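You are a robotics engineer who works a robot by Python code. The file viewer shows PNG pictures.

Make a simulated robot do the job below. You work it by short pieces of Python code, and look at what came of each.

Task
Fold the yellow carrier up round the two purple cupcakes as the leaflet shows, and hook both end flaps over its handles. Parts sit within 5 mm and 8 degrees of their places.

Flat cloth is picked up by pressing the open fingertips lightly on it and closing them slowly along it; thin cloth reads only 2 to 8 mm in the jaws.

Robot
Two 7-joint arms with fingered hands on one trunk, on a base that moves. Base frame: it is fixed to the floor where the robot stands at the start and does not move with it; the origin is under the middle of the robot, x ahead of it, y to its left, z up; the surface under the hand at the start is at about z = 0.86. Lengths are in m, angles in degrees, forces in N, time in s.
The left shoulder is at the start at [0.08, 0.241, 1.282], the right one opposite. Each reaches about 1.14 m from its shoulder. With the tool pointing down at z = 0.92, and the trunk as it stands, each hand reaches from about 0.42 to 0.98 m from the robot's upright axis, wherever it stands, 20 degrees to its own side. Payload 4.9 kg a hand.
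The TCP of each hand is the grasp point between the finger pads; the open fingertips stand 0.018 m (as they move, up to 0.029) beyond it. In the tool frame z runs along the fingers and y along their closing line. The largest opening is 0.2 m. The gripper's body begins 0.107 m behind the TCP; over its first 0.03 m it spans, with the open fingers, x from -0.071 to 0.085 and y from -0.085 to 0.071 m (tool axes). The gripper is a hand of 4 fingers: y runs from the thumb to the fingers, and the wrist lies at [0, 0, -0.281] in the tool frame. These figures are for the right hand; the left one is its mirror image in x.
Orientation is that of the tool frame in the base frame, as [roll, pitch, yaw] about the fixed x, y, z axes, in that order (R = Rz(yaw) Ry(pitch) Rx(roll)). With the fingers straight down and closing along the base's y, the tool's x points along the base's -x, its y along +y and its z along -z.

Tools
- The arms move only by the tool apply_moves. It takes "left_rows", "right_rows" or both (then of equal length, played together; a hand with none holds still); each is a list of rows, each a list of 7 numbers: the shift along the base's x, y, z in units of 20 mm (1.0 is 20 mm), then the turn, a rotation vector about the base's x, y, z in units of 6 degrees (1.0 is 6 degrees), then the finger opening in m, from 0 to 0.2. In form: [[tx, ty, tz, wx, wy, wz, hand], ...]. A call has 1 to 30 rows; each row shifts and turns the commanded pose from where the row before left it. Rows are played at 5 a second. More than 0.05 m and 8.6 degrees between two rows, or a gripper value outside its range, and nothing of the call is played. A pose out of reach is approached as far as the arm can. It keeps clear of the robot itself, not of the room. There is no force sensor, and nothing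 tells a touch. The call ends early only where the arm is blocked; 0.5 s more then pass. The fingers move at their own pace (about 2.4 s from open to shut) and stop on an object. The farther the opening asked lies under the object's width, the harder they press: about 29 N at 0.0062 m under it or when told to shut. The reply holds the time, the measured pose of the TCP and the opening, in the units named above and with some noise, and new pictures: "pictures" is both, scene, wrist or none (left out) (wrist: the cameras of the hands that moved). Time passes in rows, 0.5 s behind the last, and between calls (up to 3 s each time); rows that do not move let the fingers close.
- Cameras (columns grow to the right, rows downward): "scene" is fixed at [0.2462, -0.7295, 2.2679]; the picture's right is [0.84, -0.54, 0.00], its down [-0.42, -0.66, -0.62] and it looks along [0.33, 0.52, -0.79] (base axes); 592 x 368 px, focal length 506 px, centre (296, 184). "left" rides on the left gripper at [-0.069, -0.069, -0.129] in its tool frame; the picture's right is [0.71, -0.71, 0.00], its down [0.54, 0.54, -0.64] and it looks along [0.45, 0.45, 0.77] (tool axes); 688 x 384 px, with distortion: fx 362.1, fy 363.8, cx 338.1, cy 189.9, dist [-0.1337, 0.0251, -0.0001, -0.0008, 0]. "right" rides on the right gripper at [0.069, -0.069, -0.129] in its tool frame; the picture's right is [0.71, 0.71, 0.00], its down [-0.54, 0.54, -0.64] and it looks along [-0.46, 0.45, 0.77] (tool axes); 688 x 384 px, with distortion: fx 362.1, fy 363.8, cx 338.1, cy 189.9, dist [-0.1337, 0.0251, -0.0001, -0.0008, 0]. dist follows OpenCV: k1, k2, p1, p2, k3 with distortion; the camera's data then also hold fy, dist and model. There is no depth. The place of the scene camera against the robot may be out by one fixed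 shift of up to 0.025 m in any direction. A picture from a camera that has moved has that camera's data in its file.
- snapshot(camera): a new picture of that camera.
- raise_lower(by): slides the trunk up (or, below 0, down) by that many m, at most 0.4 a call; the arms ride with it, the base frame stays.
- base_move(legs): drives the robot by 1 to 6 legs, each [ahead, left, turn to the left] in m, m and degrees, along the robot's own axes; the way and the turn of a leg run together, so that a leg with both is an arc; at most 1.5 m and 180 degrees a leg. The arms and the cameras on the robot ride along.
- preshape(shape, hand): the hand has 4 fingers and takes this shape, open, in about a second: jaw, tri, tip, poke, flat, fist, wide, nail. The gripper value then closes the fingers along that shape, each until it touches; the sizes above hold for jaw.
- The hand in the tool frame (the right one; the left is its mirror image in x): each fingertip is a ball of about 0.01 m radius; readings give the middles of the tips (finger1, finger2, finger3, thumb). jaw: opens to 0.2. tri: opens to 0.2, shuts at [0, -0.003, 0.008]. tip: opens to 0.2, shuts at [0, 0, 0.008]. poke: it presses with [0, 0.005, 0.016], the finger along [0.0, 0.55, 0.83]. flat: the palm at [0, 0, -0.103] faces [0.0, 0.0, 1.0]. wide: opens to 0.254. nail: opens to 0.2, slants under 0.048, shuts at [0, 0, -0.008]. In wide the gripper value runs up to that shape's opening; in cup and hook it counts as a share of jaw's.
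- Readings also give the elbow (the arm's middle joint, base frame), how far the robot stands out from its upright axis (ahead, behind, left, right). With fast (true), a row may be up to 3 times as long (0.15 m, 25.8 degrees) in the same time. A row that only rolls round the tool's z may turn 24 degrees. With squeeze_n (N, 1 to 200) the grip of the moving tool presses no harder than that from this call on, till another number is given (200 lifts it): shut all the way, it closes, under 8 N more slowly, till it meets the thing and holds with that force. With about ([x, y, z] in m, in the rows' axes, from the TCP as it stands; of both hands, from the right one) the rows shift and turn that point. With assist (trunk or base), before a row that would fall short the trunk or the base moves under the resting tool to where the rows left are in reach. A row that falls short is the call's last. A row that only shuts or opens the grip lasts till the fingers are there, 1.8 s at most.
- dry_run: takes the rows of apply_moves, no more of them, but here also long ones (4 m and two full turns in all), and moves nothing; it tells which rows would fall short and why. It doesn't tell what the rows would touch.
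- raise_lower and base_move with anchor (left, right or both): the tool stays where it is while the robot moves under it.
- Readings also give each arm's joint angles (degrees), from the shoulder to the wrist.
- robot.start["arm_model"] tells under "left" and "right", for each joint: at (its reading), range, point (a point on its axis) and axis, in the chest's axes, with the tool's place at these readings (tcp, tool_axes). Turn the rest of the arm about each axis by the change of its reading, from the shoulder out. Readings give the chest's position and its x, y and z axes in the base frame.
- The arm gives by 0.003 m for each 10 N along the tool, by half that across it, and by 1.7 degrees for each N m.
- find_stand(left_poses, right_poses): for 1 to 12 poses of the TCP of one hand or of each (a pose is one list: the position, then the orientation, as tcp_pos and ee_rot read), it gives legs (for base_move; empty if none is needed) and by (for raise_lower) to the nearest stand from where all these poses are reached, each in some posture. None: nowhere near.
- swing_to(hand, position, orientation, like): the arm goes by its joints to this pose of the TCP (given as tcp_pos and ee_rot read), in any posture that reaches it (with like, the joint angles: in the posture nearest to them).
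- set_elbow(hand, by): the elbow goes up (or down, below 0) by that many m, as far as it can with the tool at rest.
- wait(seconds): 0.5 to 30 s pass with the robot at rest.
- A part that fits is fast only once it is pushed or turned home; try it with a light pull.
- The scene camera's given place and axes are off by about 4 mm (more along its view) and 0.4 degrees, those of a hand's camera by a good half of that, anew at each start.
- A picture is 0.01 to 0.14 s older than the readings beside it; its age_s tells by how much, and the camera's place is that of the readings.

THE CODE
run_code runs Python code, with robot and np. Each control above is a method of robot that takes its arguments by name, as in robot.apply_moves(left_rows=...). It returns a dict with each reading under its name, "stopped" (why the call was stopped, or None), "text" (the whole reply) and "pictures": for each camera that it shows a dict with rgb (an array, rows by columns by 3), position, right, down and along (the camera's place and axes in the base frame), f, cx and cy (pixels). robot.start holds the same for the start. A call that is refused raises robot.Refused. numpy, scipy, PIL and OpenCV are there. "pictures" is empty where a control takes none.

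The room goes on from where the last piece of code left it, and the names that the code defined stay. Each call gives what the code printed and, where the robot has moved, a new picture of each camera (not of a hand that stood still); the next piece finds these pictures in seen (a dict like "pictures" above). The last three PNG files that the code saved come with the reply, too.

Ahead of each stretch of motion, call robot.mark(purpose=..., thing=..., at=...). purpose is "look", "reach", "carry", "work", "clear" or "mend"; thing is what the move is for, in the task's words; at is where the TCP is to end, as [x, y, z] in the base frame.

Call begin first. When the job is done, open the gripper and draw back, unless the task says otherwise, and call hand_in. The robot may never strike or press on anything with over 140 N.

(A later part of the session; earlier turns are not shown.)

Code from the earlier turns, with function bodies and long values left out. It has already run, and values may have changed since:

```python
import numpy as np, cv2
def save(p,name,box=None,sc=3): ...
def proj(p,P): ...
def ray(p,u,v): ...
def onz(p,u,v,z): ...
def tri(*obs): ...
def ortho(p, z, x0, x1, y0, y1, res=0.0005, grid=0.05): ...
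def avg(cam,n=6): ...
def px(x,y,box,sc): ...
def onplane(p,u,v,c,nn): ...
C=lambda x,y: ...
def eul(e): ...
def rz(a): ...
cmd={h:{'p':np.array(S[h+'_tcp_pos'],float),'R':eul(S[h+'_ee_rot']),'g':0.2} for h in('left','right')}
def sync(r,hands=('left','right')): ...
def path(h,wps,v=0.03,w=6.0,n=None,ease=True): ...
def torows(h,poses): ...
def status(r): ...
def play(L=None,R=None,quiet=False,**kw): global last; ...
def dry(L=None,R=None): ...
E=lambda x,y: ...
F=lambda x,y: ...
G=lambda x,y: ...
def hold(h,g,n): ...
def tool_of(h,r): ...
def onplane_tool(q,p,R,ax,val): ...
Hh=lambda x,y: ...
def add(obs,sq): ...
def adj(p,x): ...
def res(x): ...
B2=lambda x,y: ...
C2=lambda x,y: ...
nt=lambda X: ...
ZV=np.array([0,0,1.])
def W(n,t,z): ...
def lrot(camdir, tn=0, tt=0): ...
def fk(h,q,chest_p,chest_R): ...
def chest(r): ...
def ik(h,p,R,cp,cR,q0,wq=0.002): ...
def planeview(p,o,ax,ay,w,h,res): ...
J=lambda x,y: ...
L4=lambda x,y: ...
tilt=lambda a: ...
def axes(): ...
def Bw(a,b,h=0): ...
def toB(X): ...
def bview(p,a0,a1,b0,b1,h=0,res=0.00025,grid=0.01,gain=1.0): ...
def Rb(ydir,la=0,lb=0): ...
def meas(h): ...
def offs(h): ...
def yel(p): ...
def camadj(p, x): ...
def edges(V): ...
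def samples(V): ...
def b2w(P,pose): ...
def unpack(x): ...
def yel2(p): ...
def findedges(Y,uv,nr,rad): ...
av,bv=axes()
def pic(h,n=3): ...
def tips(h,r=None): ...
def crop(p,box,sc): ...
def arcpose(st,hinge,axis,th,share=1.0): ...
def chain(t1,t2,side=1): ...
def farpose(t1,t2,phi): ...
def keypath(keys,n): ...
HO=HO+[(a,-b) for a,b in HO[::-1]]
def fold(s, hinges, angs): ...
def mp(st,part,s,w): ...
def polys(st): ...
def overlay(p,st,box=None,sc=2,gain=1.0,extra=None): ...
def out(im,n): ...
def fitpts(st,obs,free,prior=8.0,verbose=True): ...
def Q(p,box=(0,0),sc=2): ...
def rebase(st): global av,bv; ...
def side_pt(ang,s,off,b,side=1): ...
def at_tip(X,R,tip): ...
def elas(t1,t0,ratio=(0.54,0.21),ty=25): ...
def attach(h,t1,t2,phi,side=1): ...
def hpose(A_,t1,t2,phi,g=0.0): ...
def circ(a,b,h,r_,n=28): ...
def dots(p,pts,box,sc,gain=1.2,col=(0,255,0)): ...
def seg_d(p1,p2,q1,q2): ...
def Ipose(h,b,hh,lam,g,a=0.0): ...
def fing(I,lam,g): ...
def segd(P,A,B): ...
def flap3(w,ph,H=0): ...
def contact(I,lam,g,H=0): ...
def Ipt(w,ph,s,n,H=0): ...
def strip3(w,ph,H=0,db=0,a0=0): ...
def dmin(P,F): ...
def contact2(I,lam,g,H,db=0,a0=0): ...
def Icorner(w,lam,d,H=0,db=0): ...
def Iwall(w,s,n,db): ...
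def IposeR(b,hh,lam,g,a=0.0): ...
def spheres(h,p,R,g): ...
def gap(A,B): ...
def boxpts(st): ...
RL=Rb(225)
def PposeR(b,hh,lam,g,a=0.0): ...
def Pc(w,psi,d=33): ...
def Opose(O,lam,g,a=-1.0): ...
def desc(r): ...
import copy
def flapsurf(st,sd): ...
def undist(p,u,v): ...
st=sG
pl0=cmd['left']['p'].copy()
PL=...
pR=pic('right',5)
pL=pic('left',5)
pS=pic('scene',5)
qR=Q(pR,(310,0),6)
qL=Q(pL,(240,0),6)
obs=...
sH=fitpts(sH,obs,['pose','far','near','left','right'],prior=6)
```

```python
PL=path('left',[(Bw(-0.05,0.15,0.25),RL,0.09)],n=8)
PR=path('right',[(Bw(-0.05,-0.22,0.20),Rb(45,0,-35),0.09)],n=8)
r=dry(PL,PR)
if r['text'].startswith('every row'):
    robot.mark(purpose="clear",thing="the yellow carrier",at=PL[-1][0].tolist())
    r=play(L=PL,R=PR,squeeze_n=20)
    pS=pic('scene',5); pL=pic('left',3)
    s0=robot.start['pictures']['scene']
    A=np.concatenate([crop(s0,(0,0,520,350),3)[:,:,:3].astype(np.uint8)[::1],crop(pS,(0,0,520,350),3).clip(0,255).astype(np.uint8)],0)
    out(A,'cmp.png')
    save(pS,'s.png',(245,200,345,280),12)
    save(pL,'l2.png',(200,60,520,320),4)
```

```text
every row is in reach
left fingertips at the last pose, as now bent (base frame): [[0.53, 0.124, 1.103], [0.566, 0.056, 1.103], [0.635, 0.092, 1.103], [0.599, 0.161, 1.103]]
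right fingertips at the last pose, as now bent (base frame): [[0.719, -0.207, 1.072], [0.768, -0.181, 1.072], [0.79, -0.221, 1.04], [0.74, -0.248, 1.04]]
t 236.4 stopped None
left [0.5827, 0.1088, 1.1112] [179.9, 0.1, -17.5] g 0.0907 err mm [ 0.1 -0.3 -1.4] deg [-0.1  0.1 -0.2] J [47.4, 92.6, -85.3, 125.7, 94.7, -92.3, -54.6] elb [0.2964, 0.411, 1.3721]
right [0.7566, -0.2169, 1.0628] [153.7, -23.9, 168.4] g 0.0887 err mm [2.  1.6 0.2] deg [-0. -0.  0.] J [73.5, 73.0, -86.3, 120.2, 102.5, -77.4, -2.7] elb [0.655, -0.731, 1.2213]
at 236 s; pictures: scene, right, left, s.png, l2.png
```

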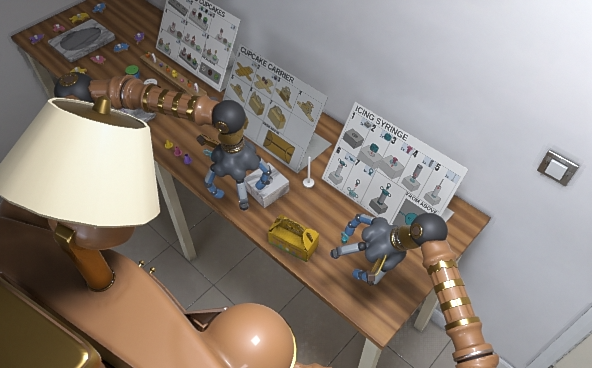

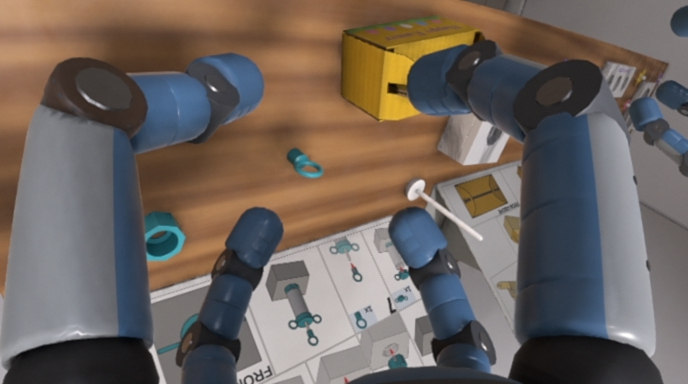

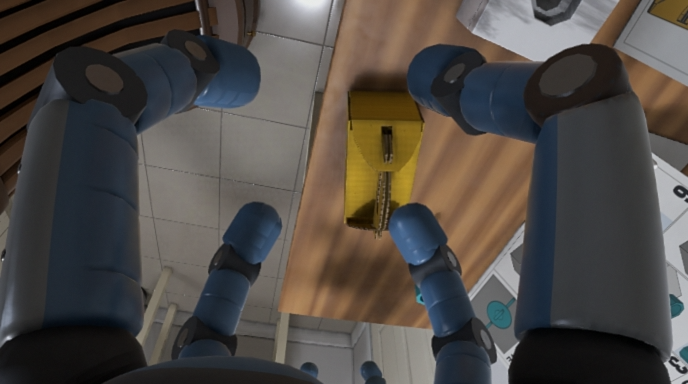

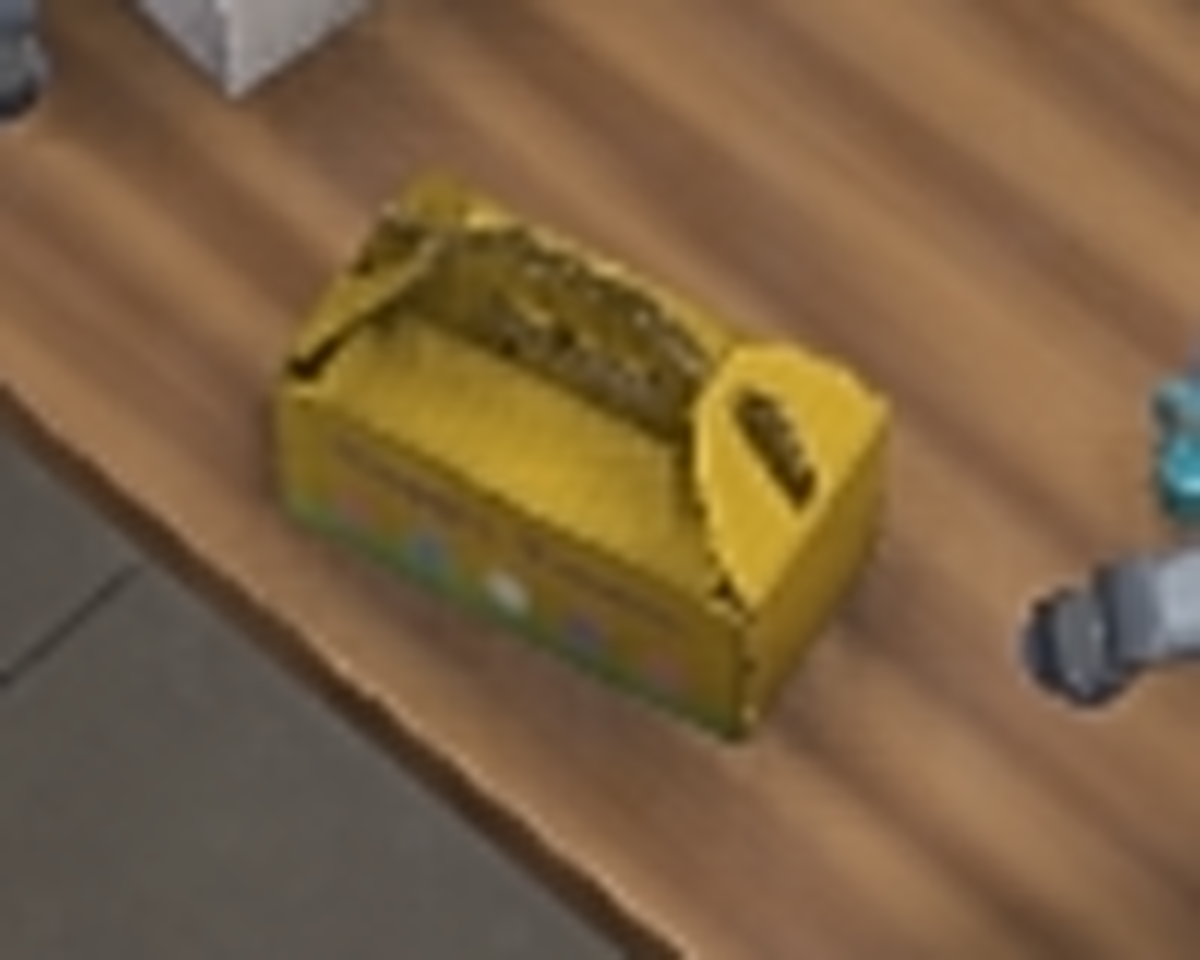

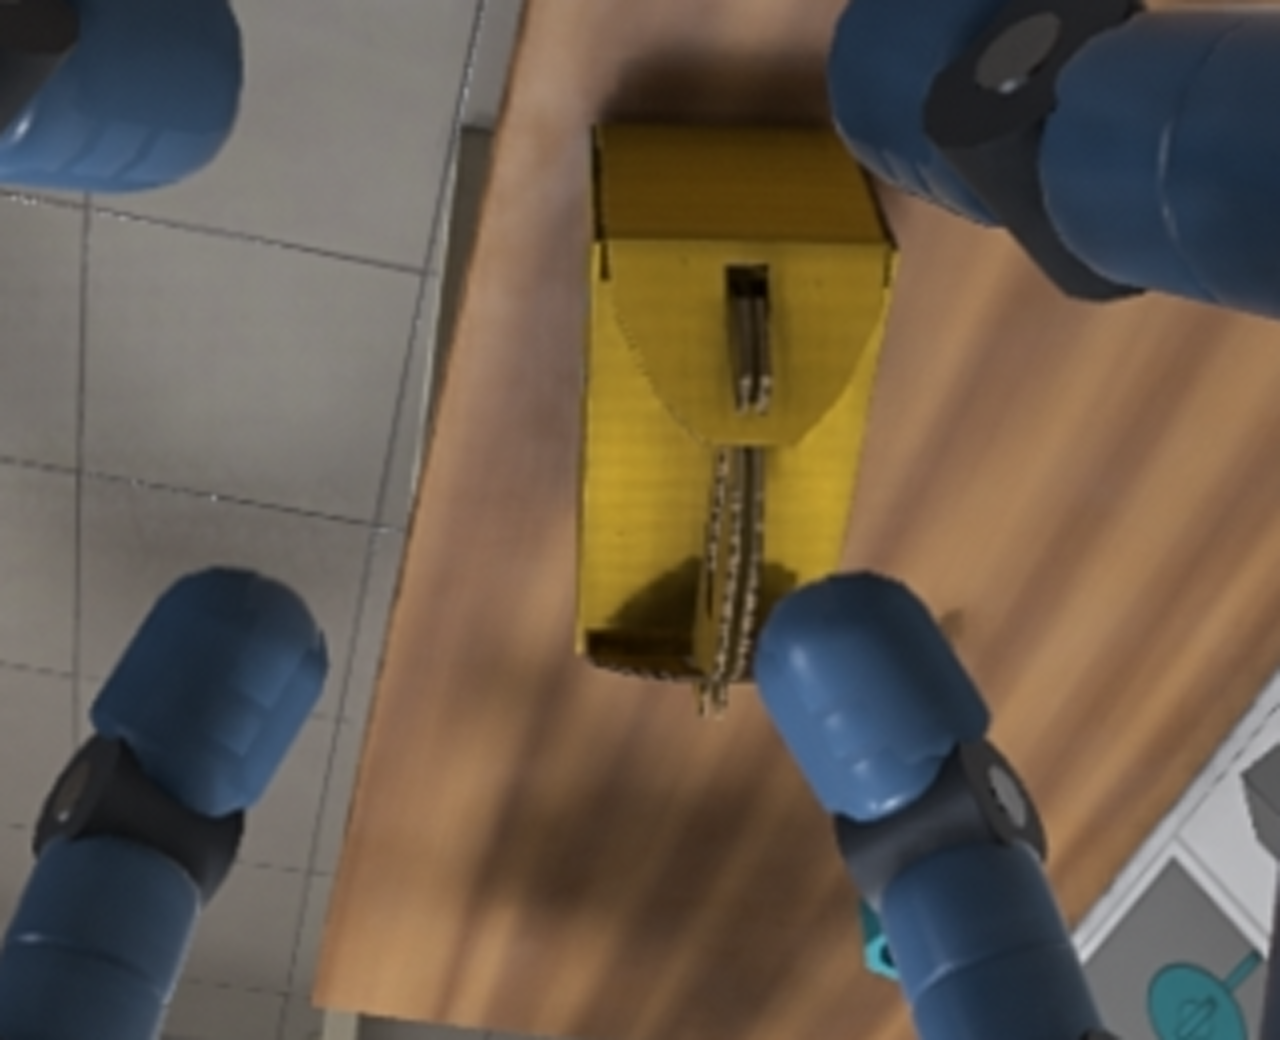

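```python
out(crop(s0,(10,0,500,330),3).astype(np.uint8),'c0.png')
out(crop(pS,(10,0,500,330),3).clip(0,255).astype(np.uint8),'c1.png')
```

```text
at 236 s; pictures: c0.png, c1.png
```

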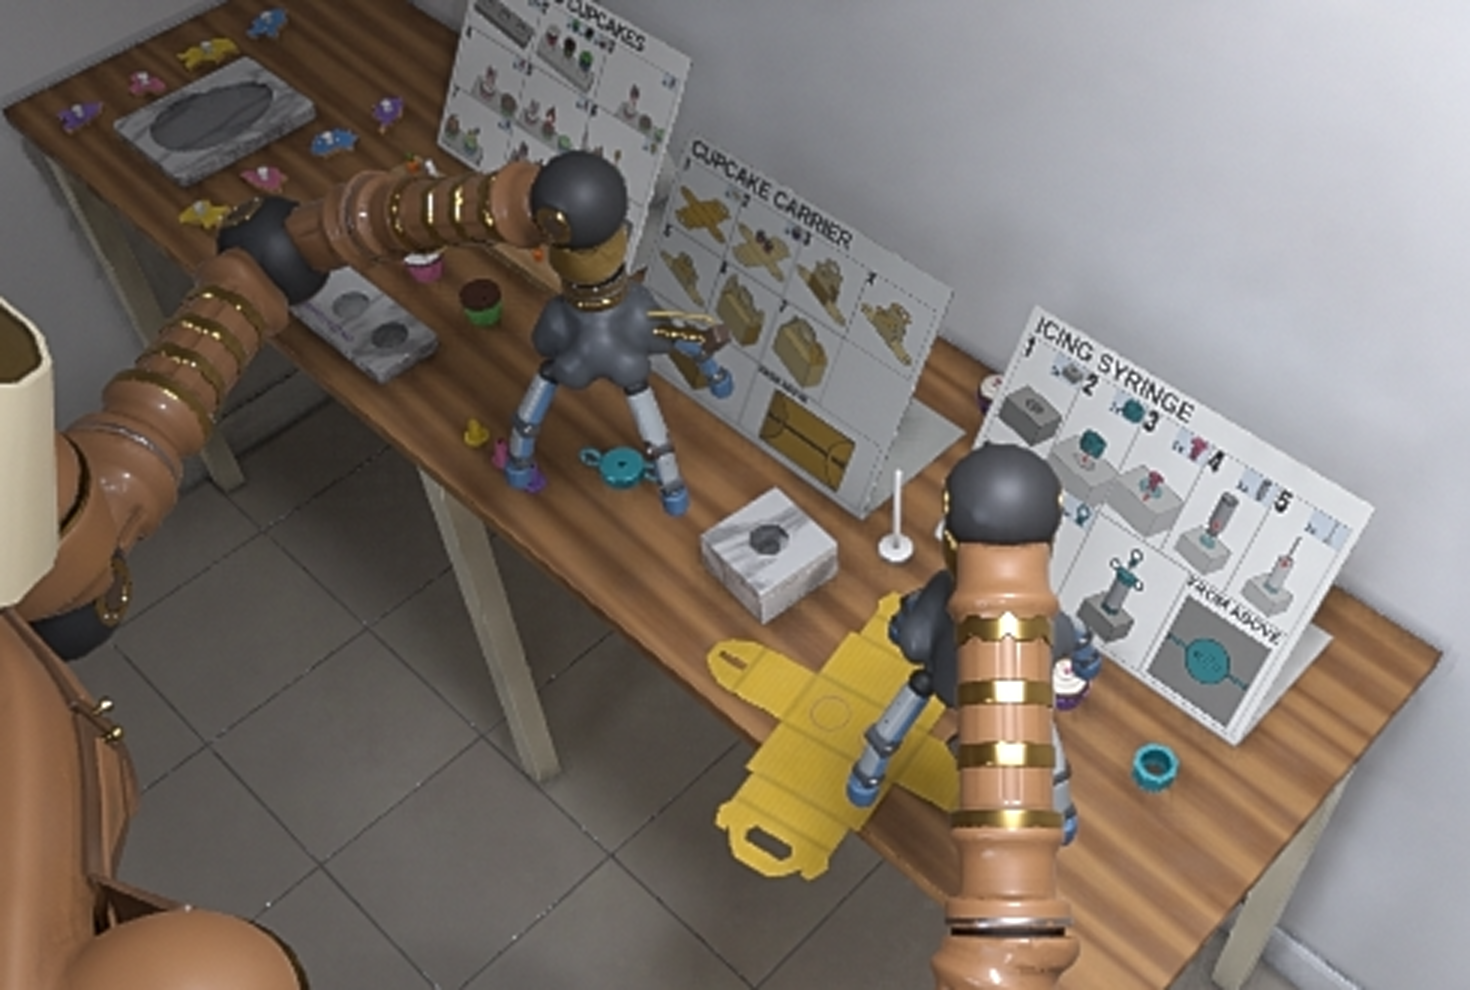

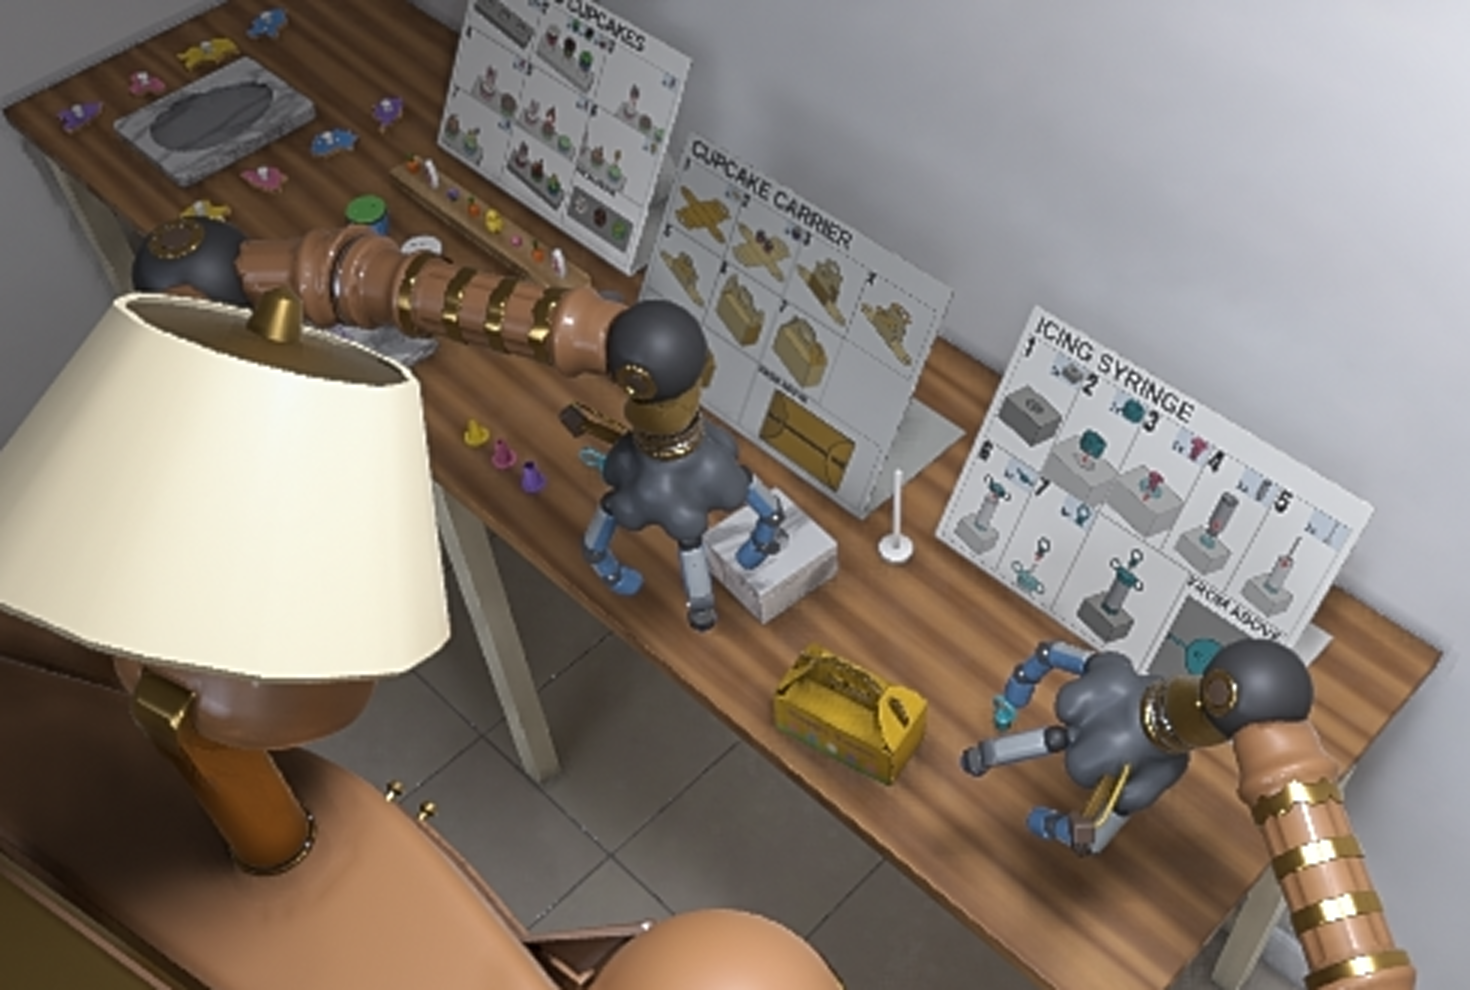

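Request:
hand_in()

```text
Handed in.
```

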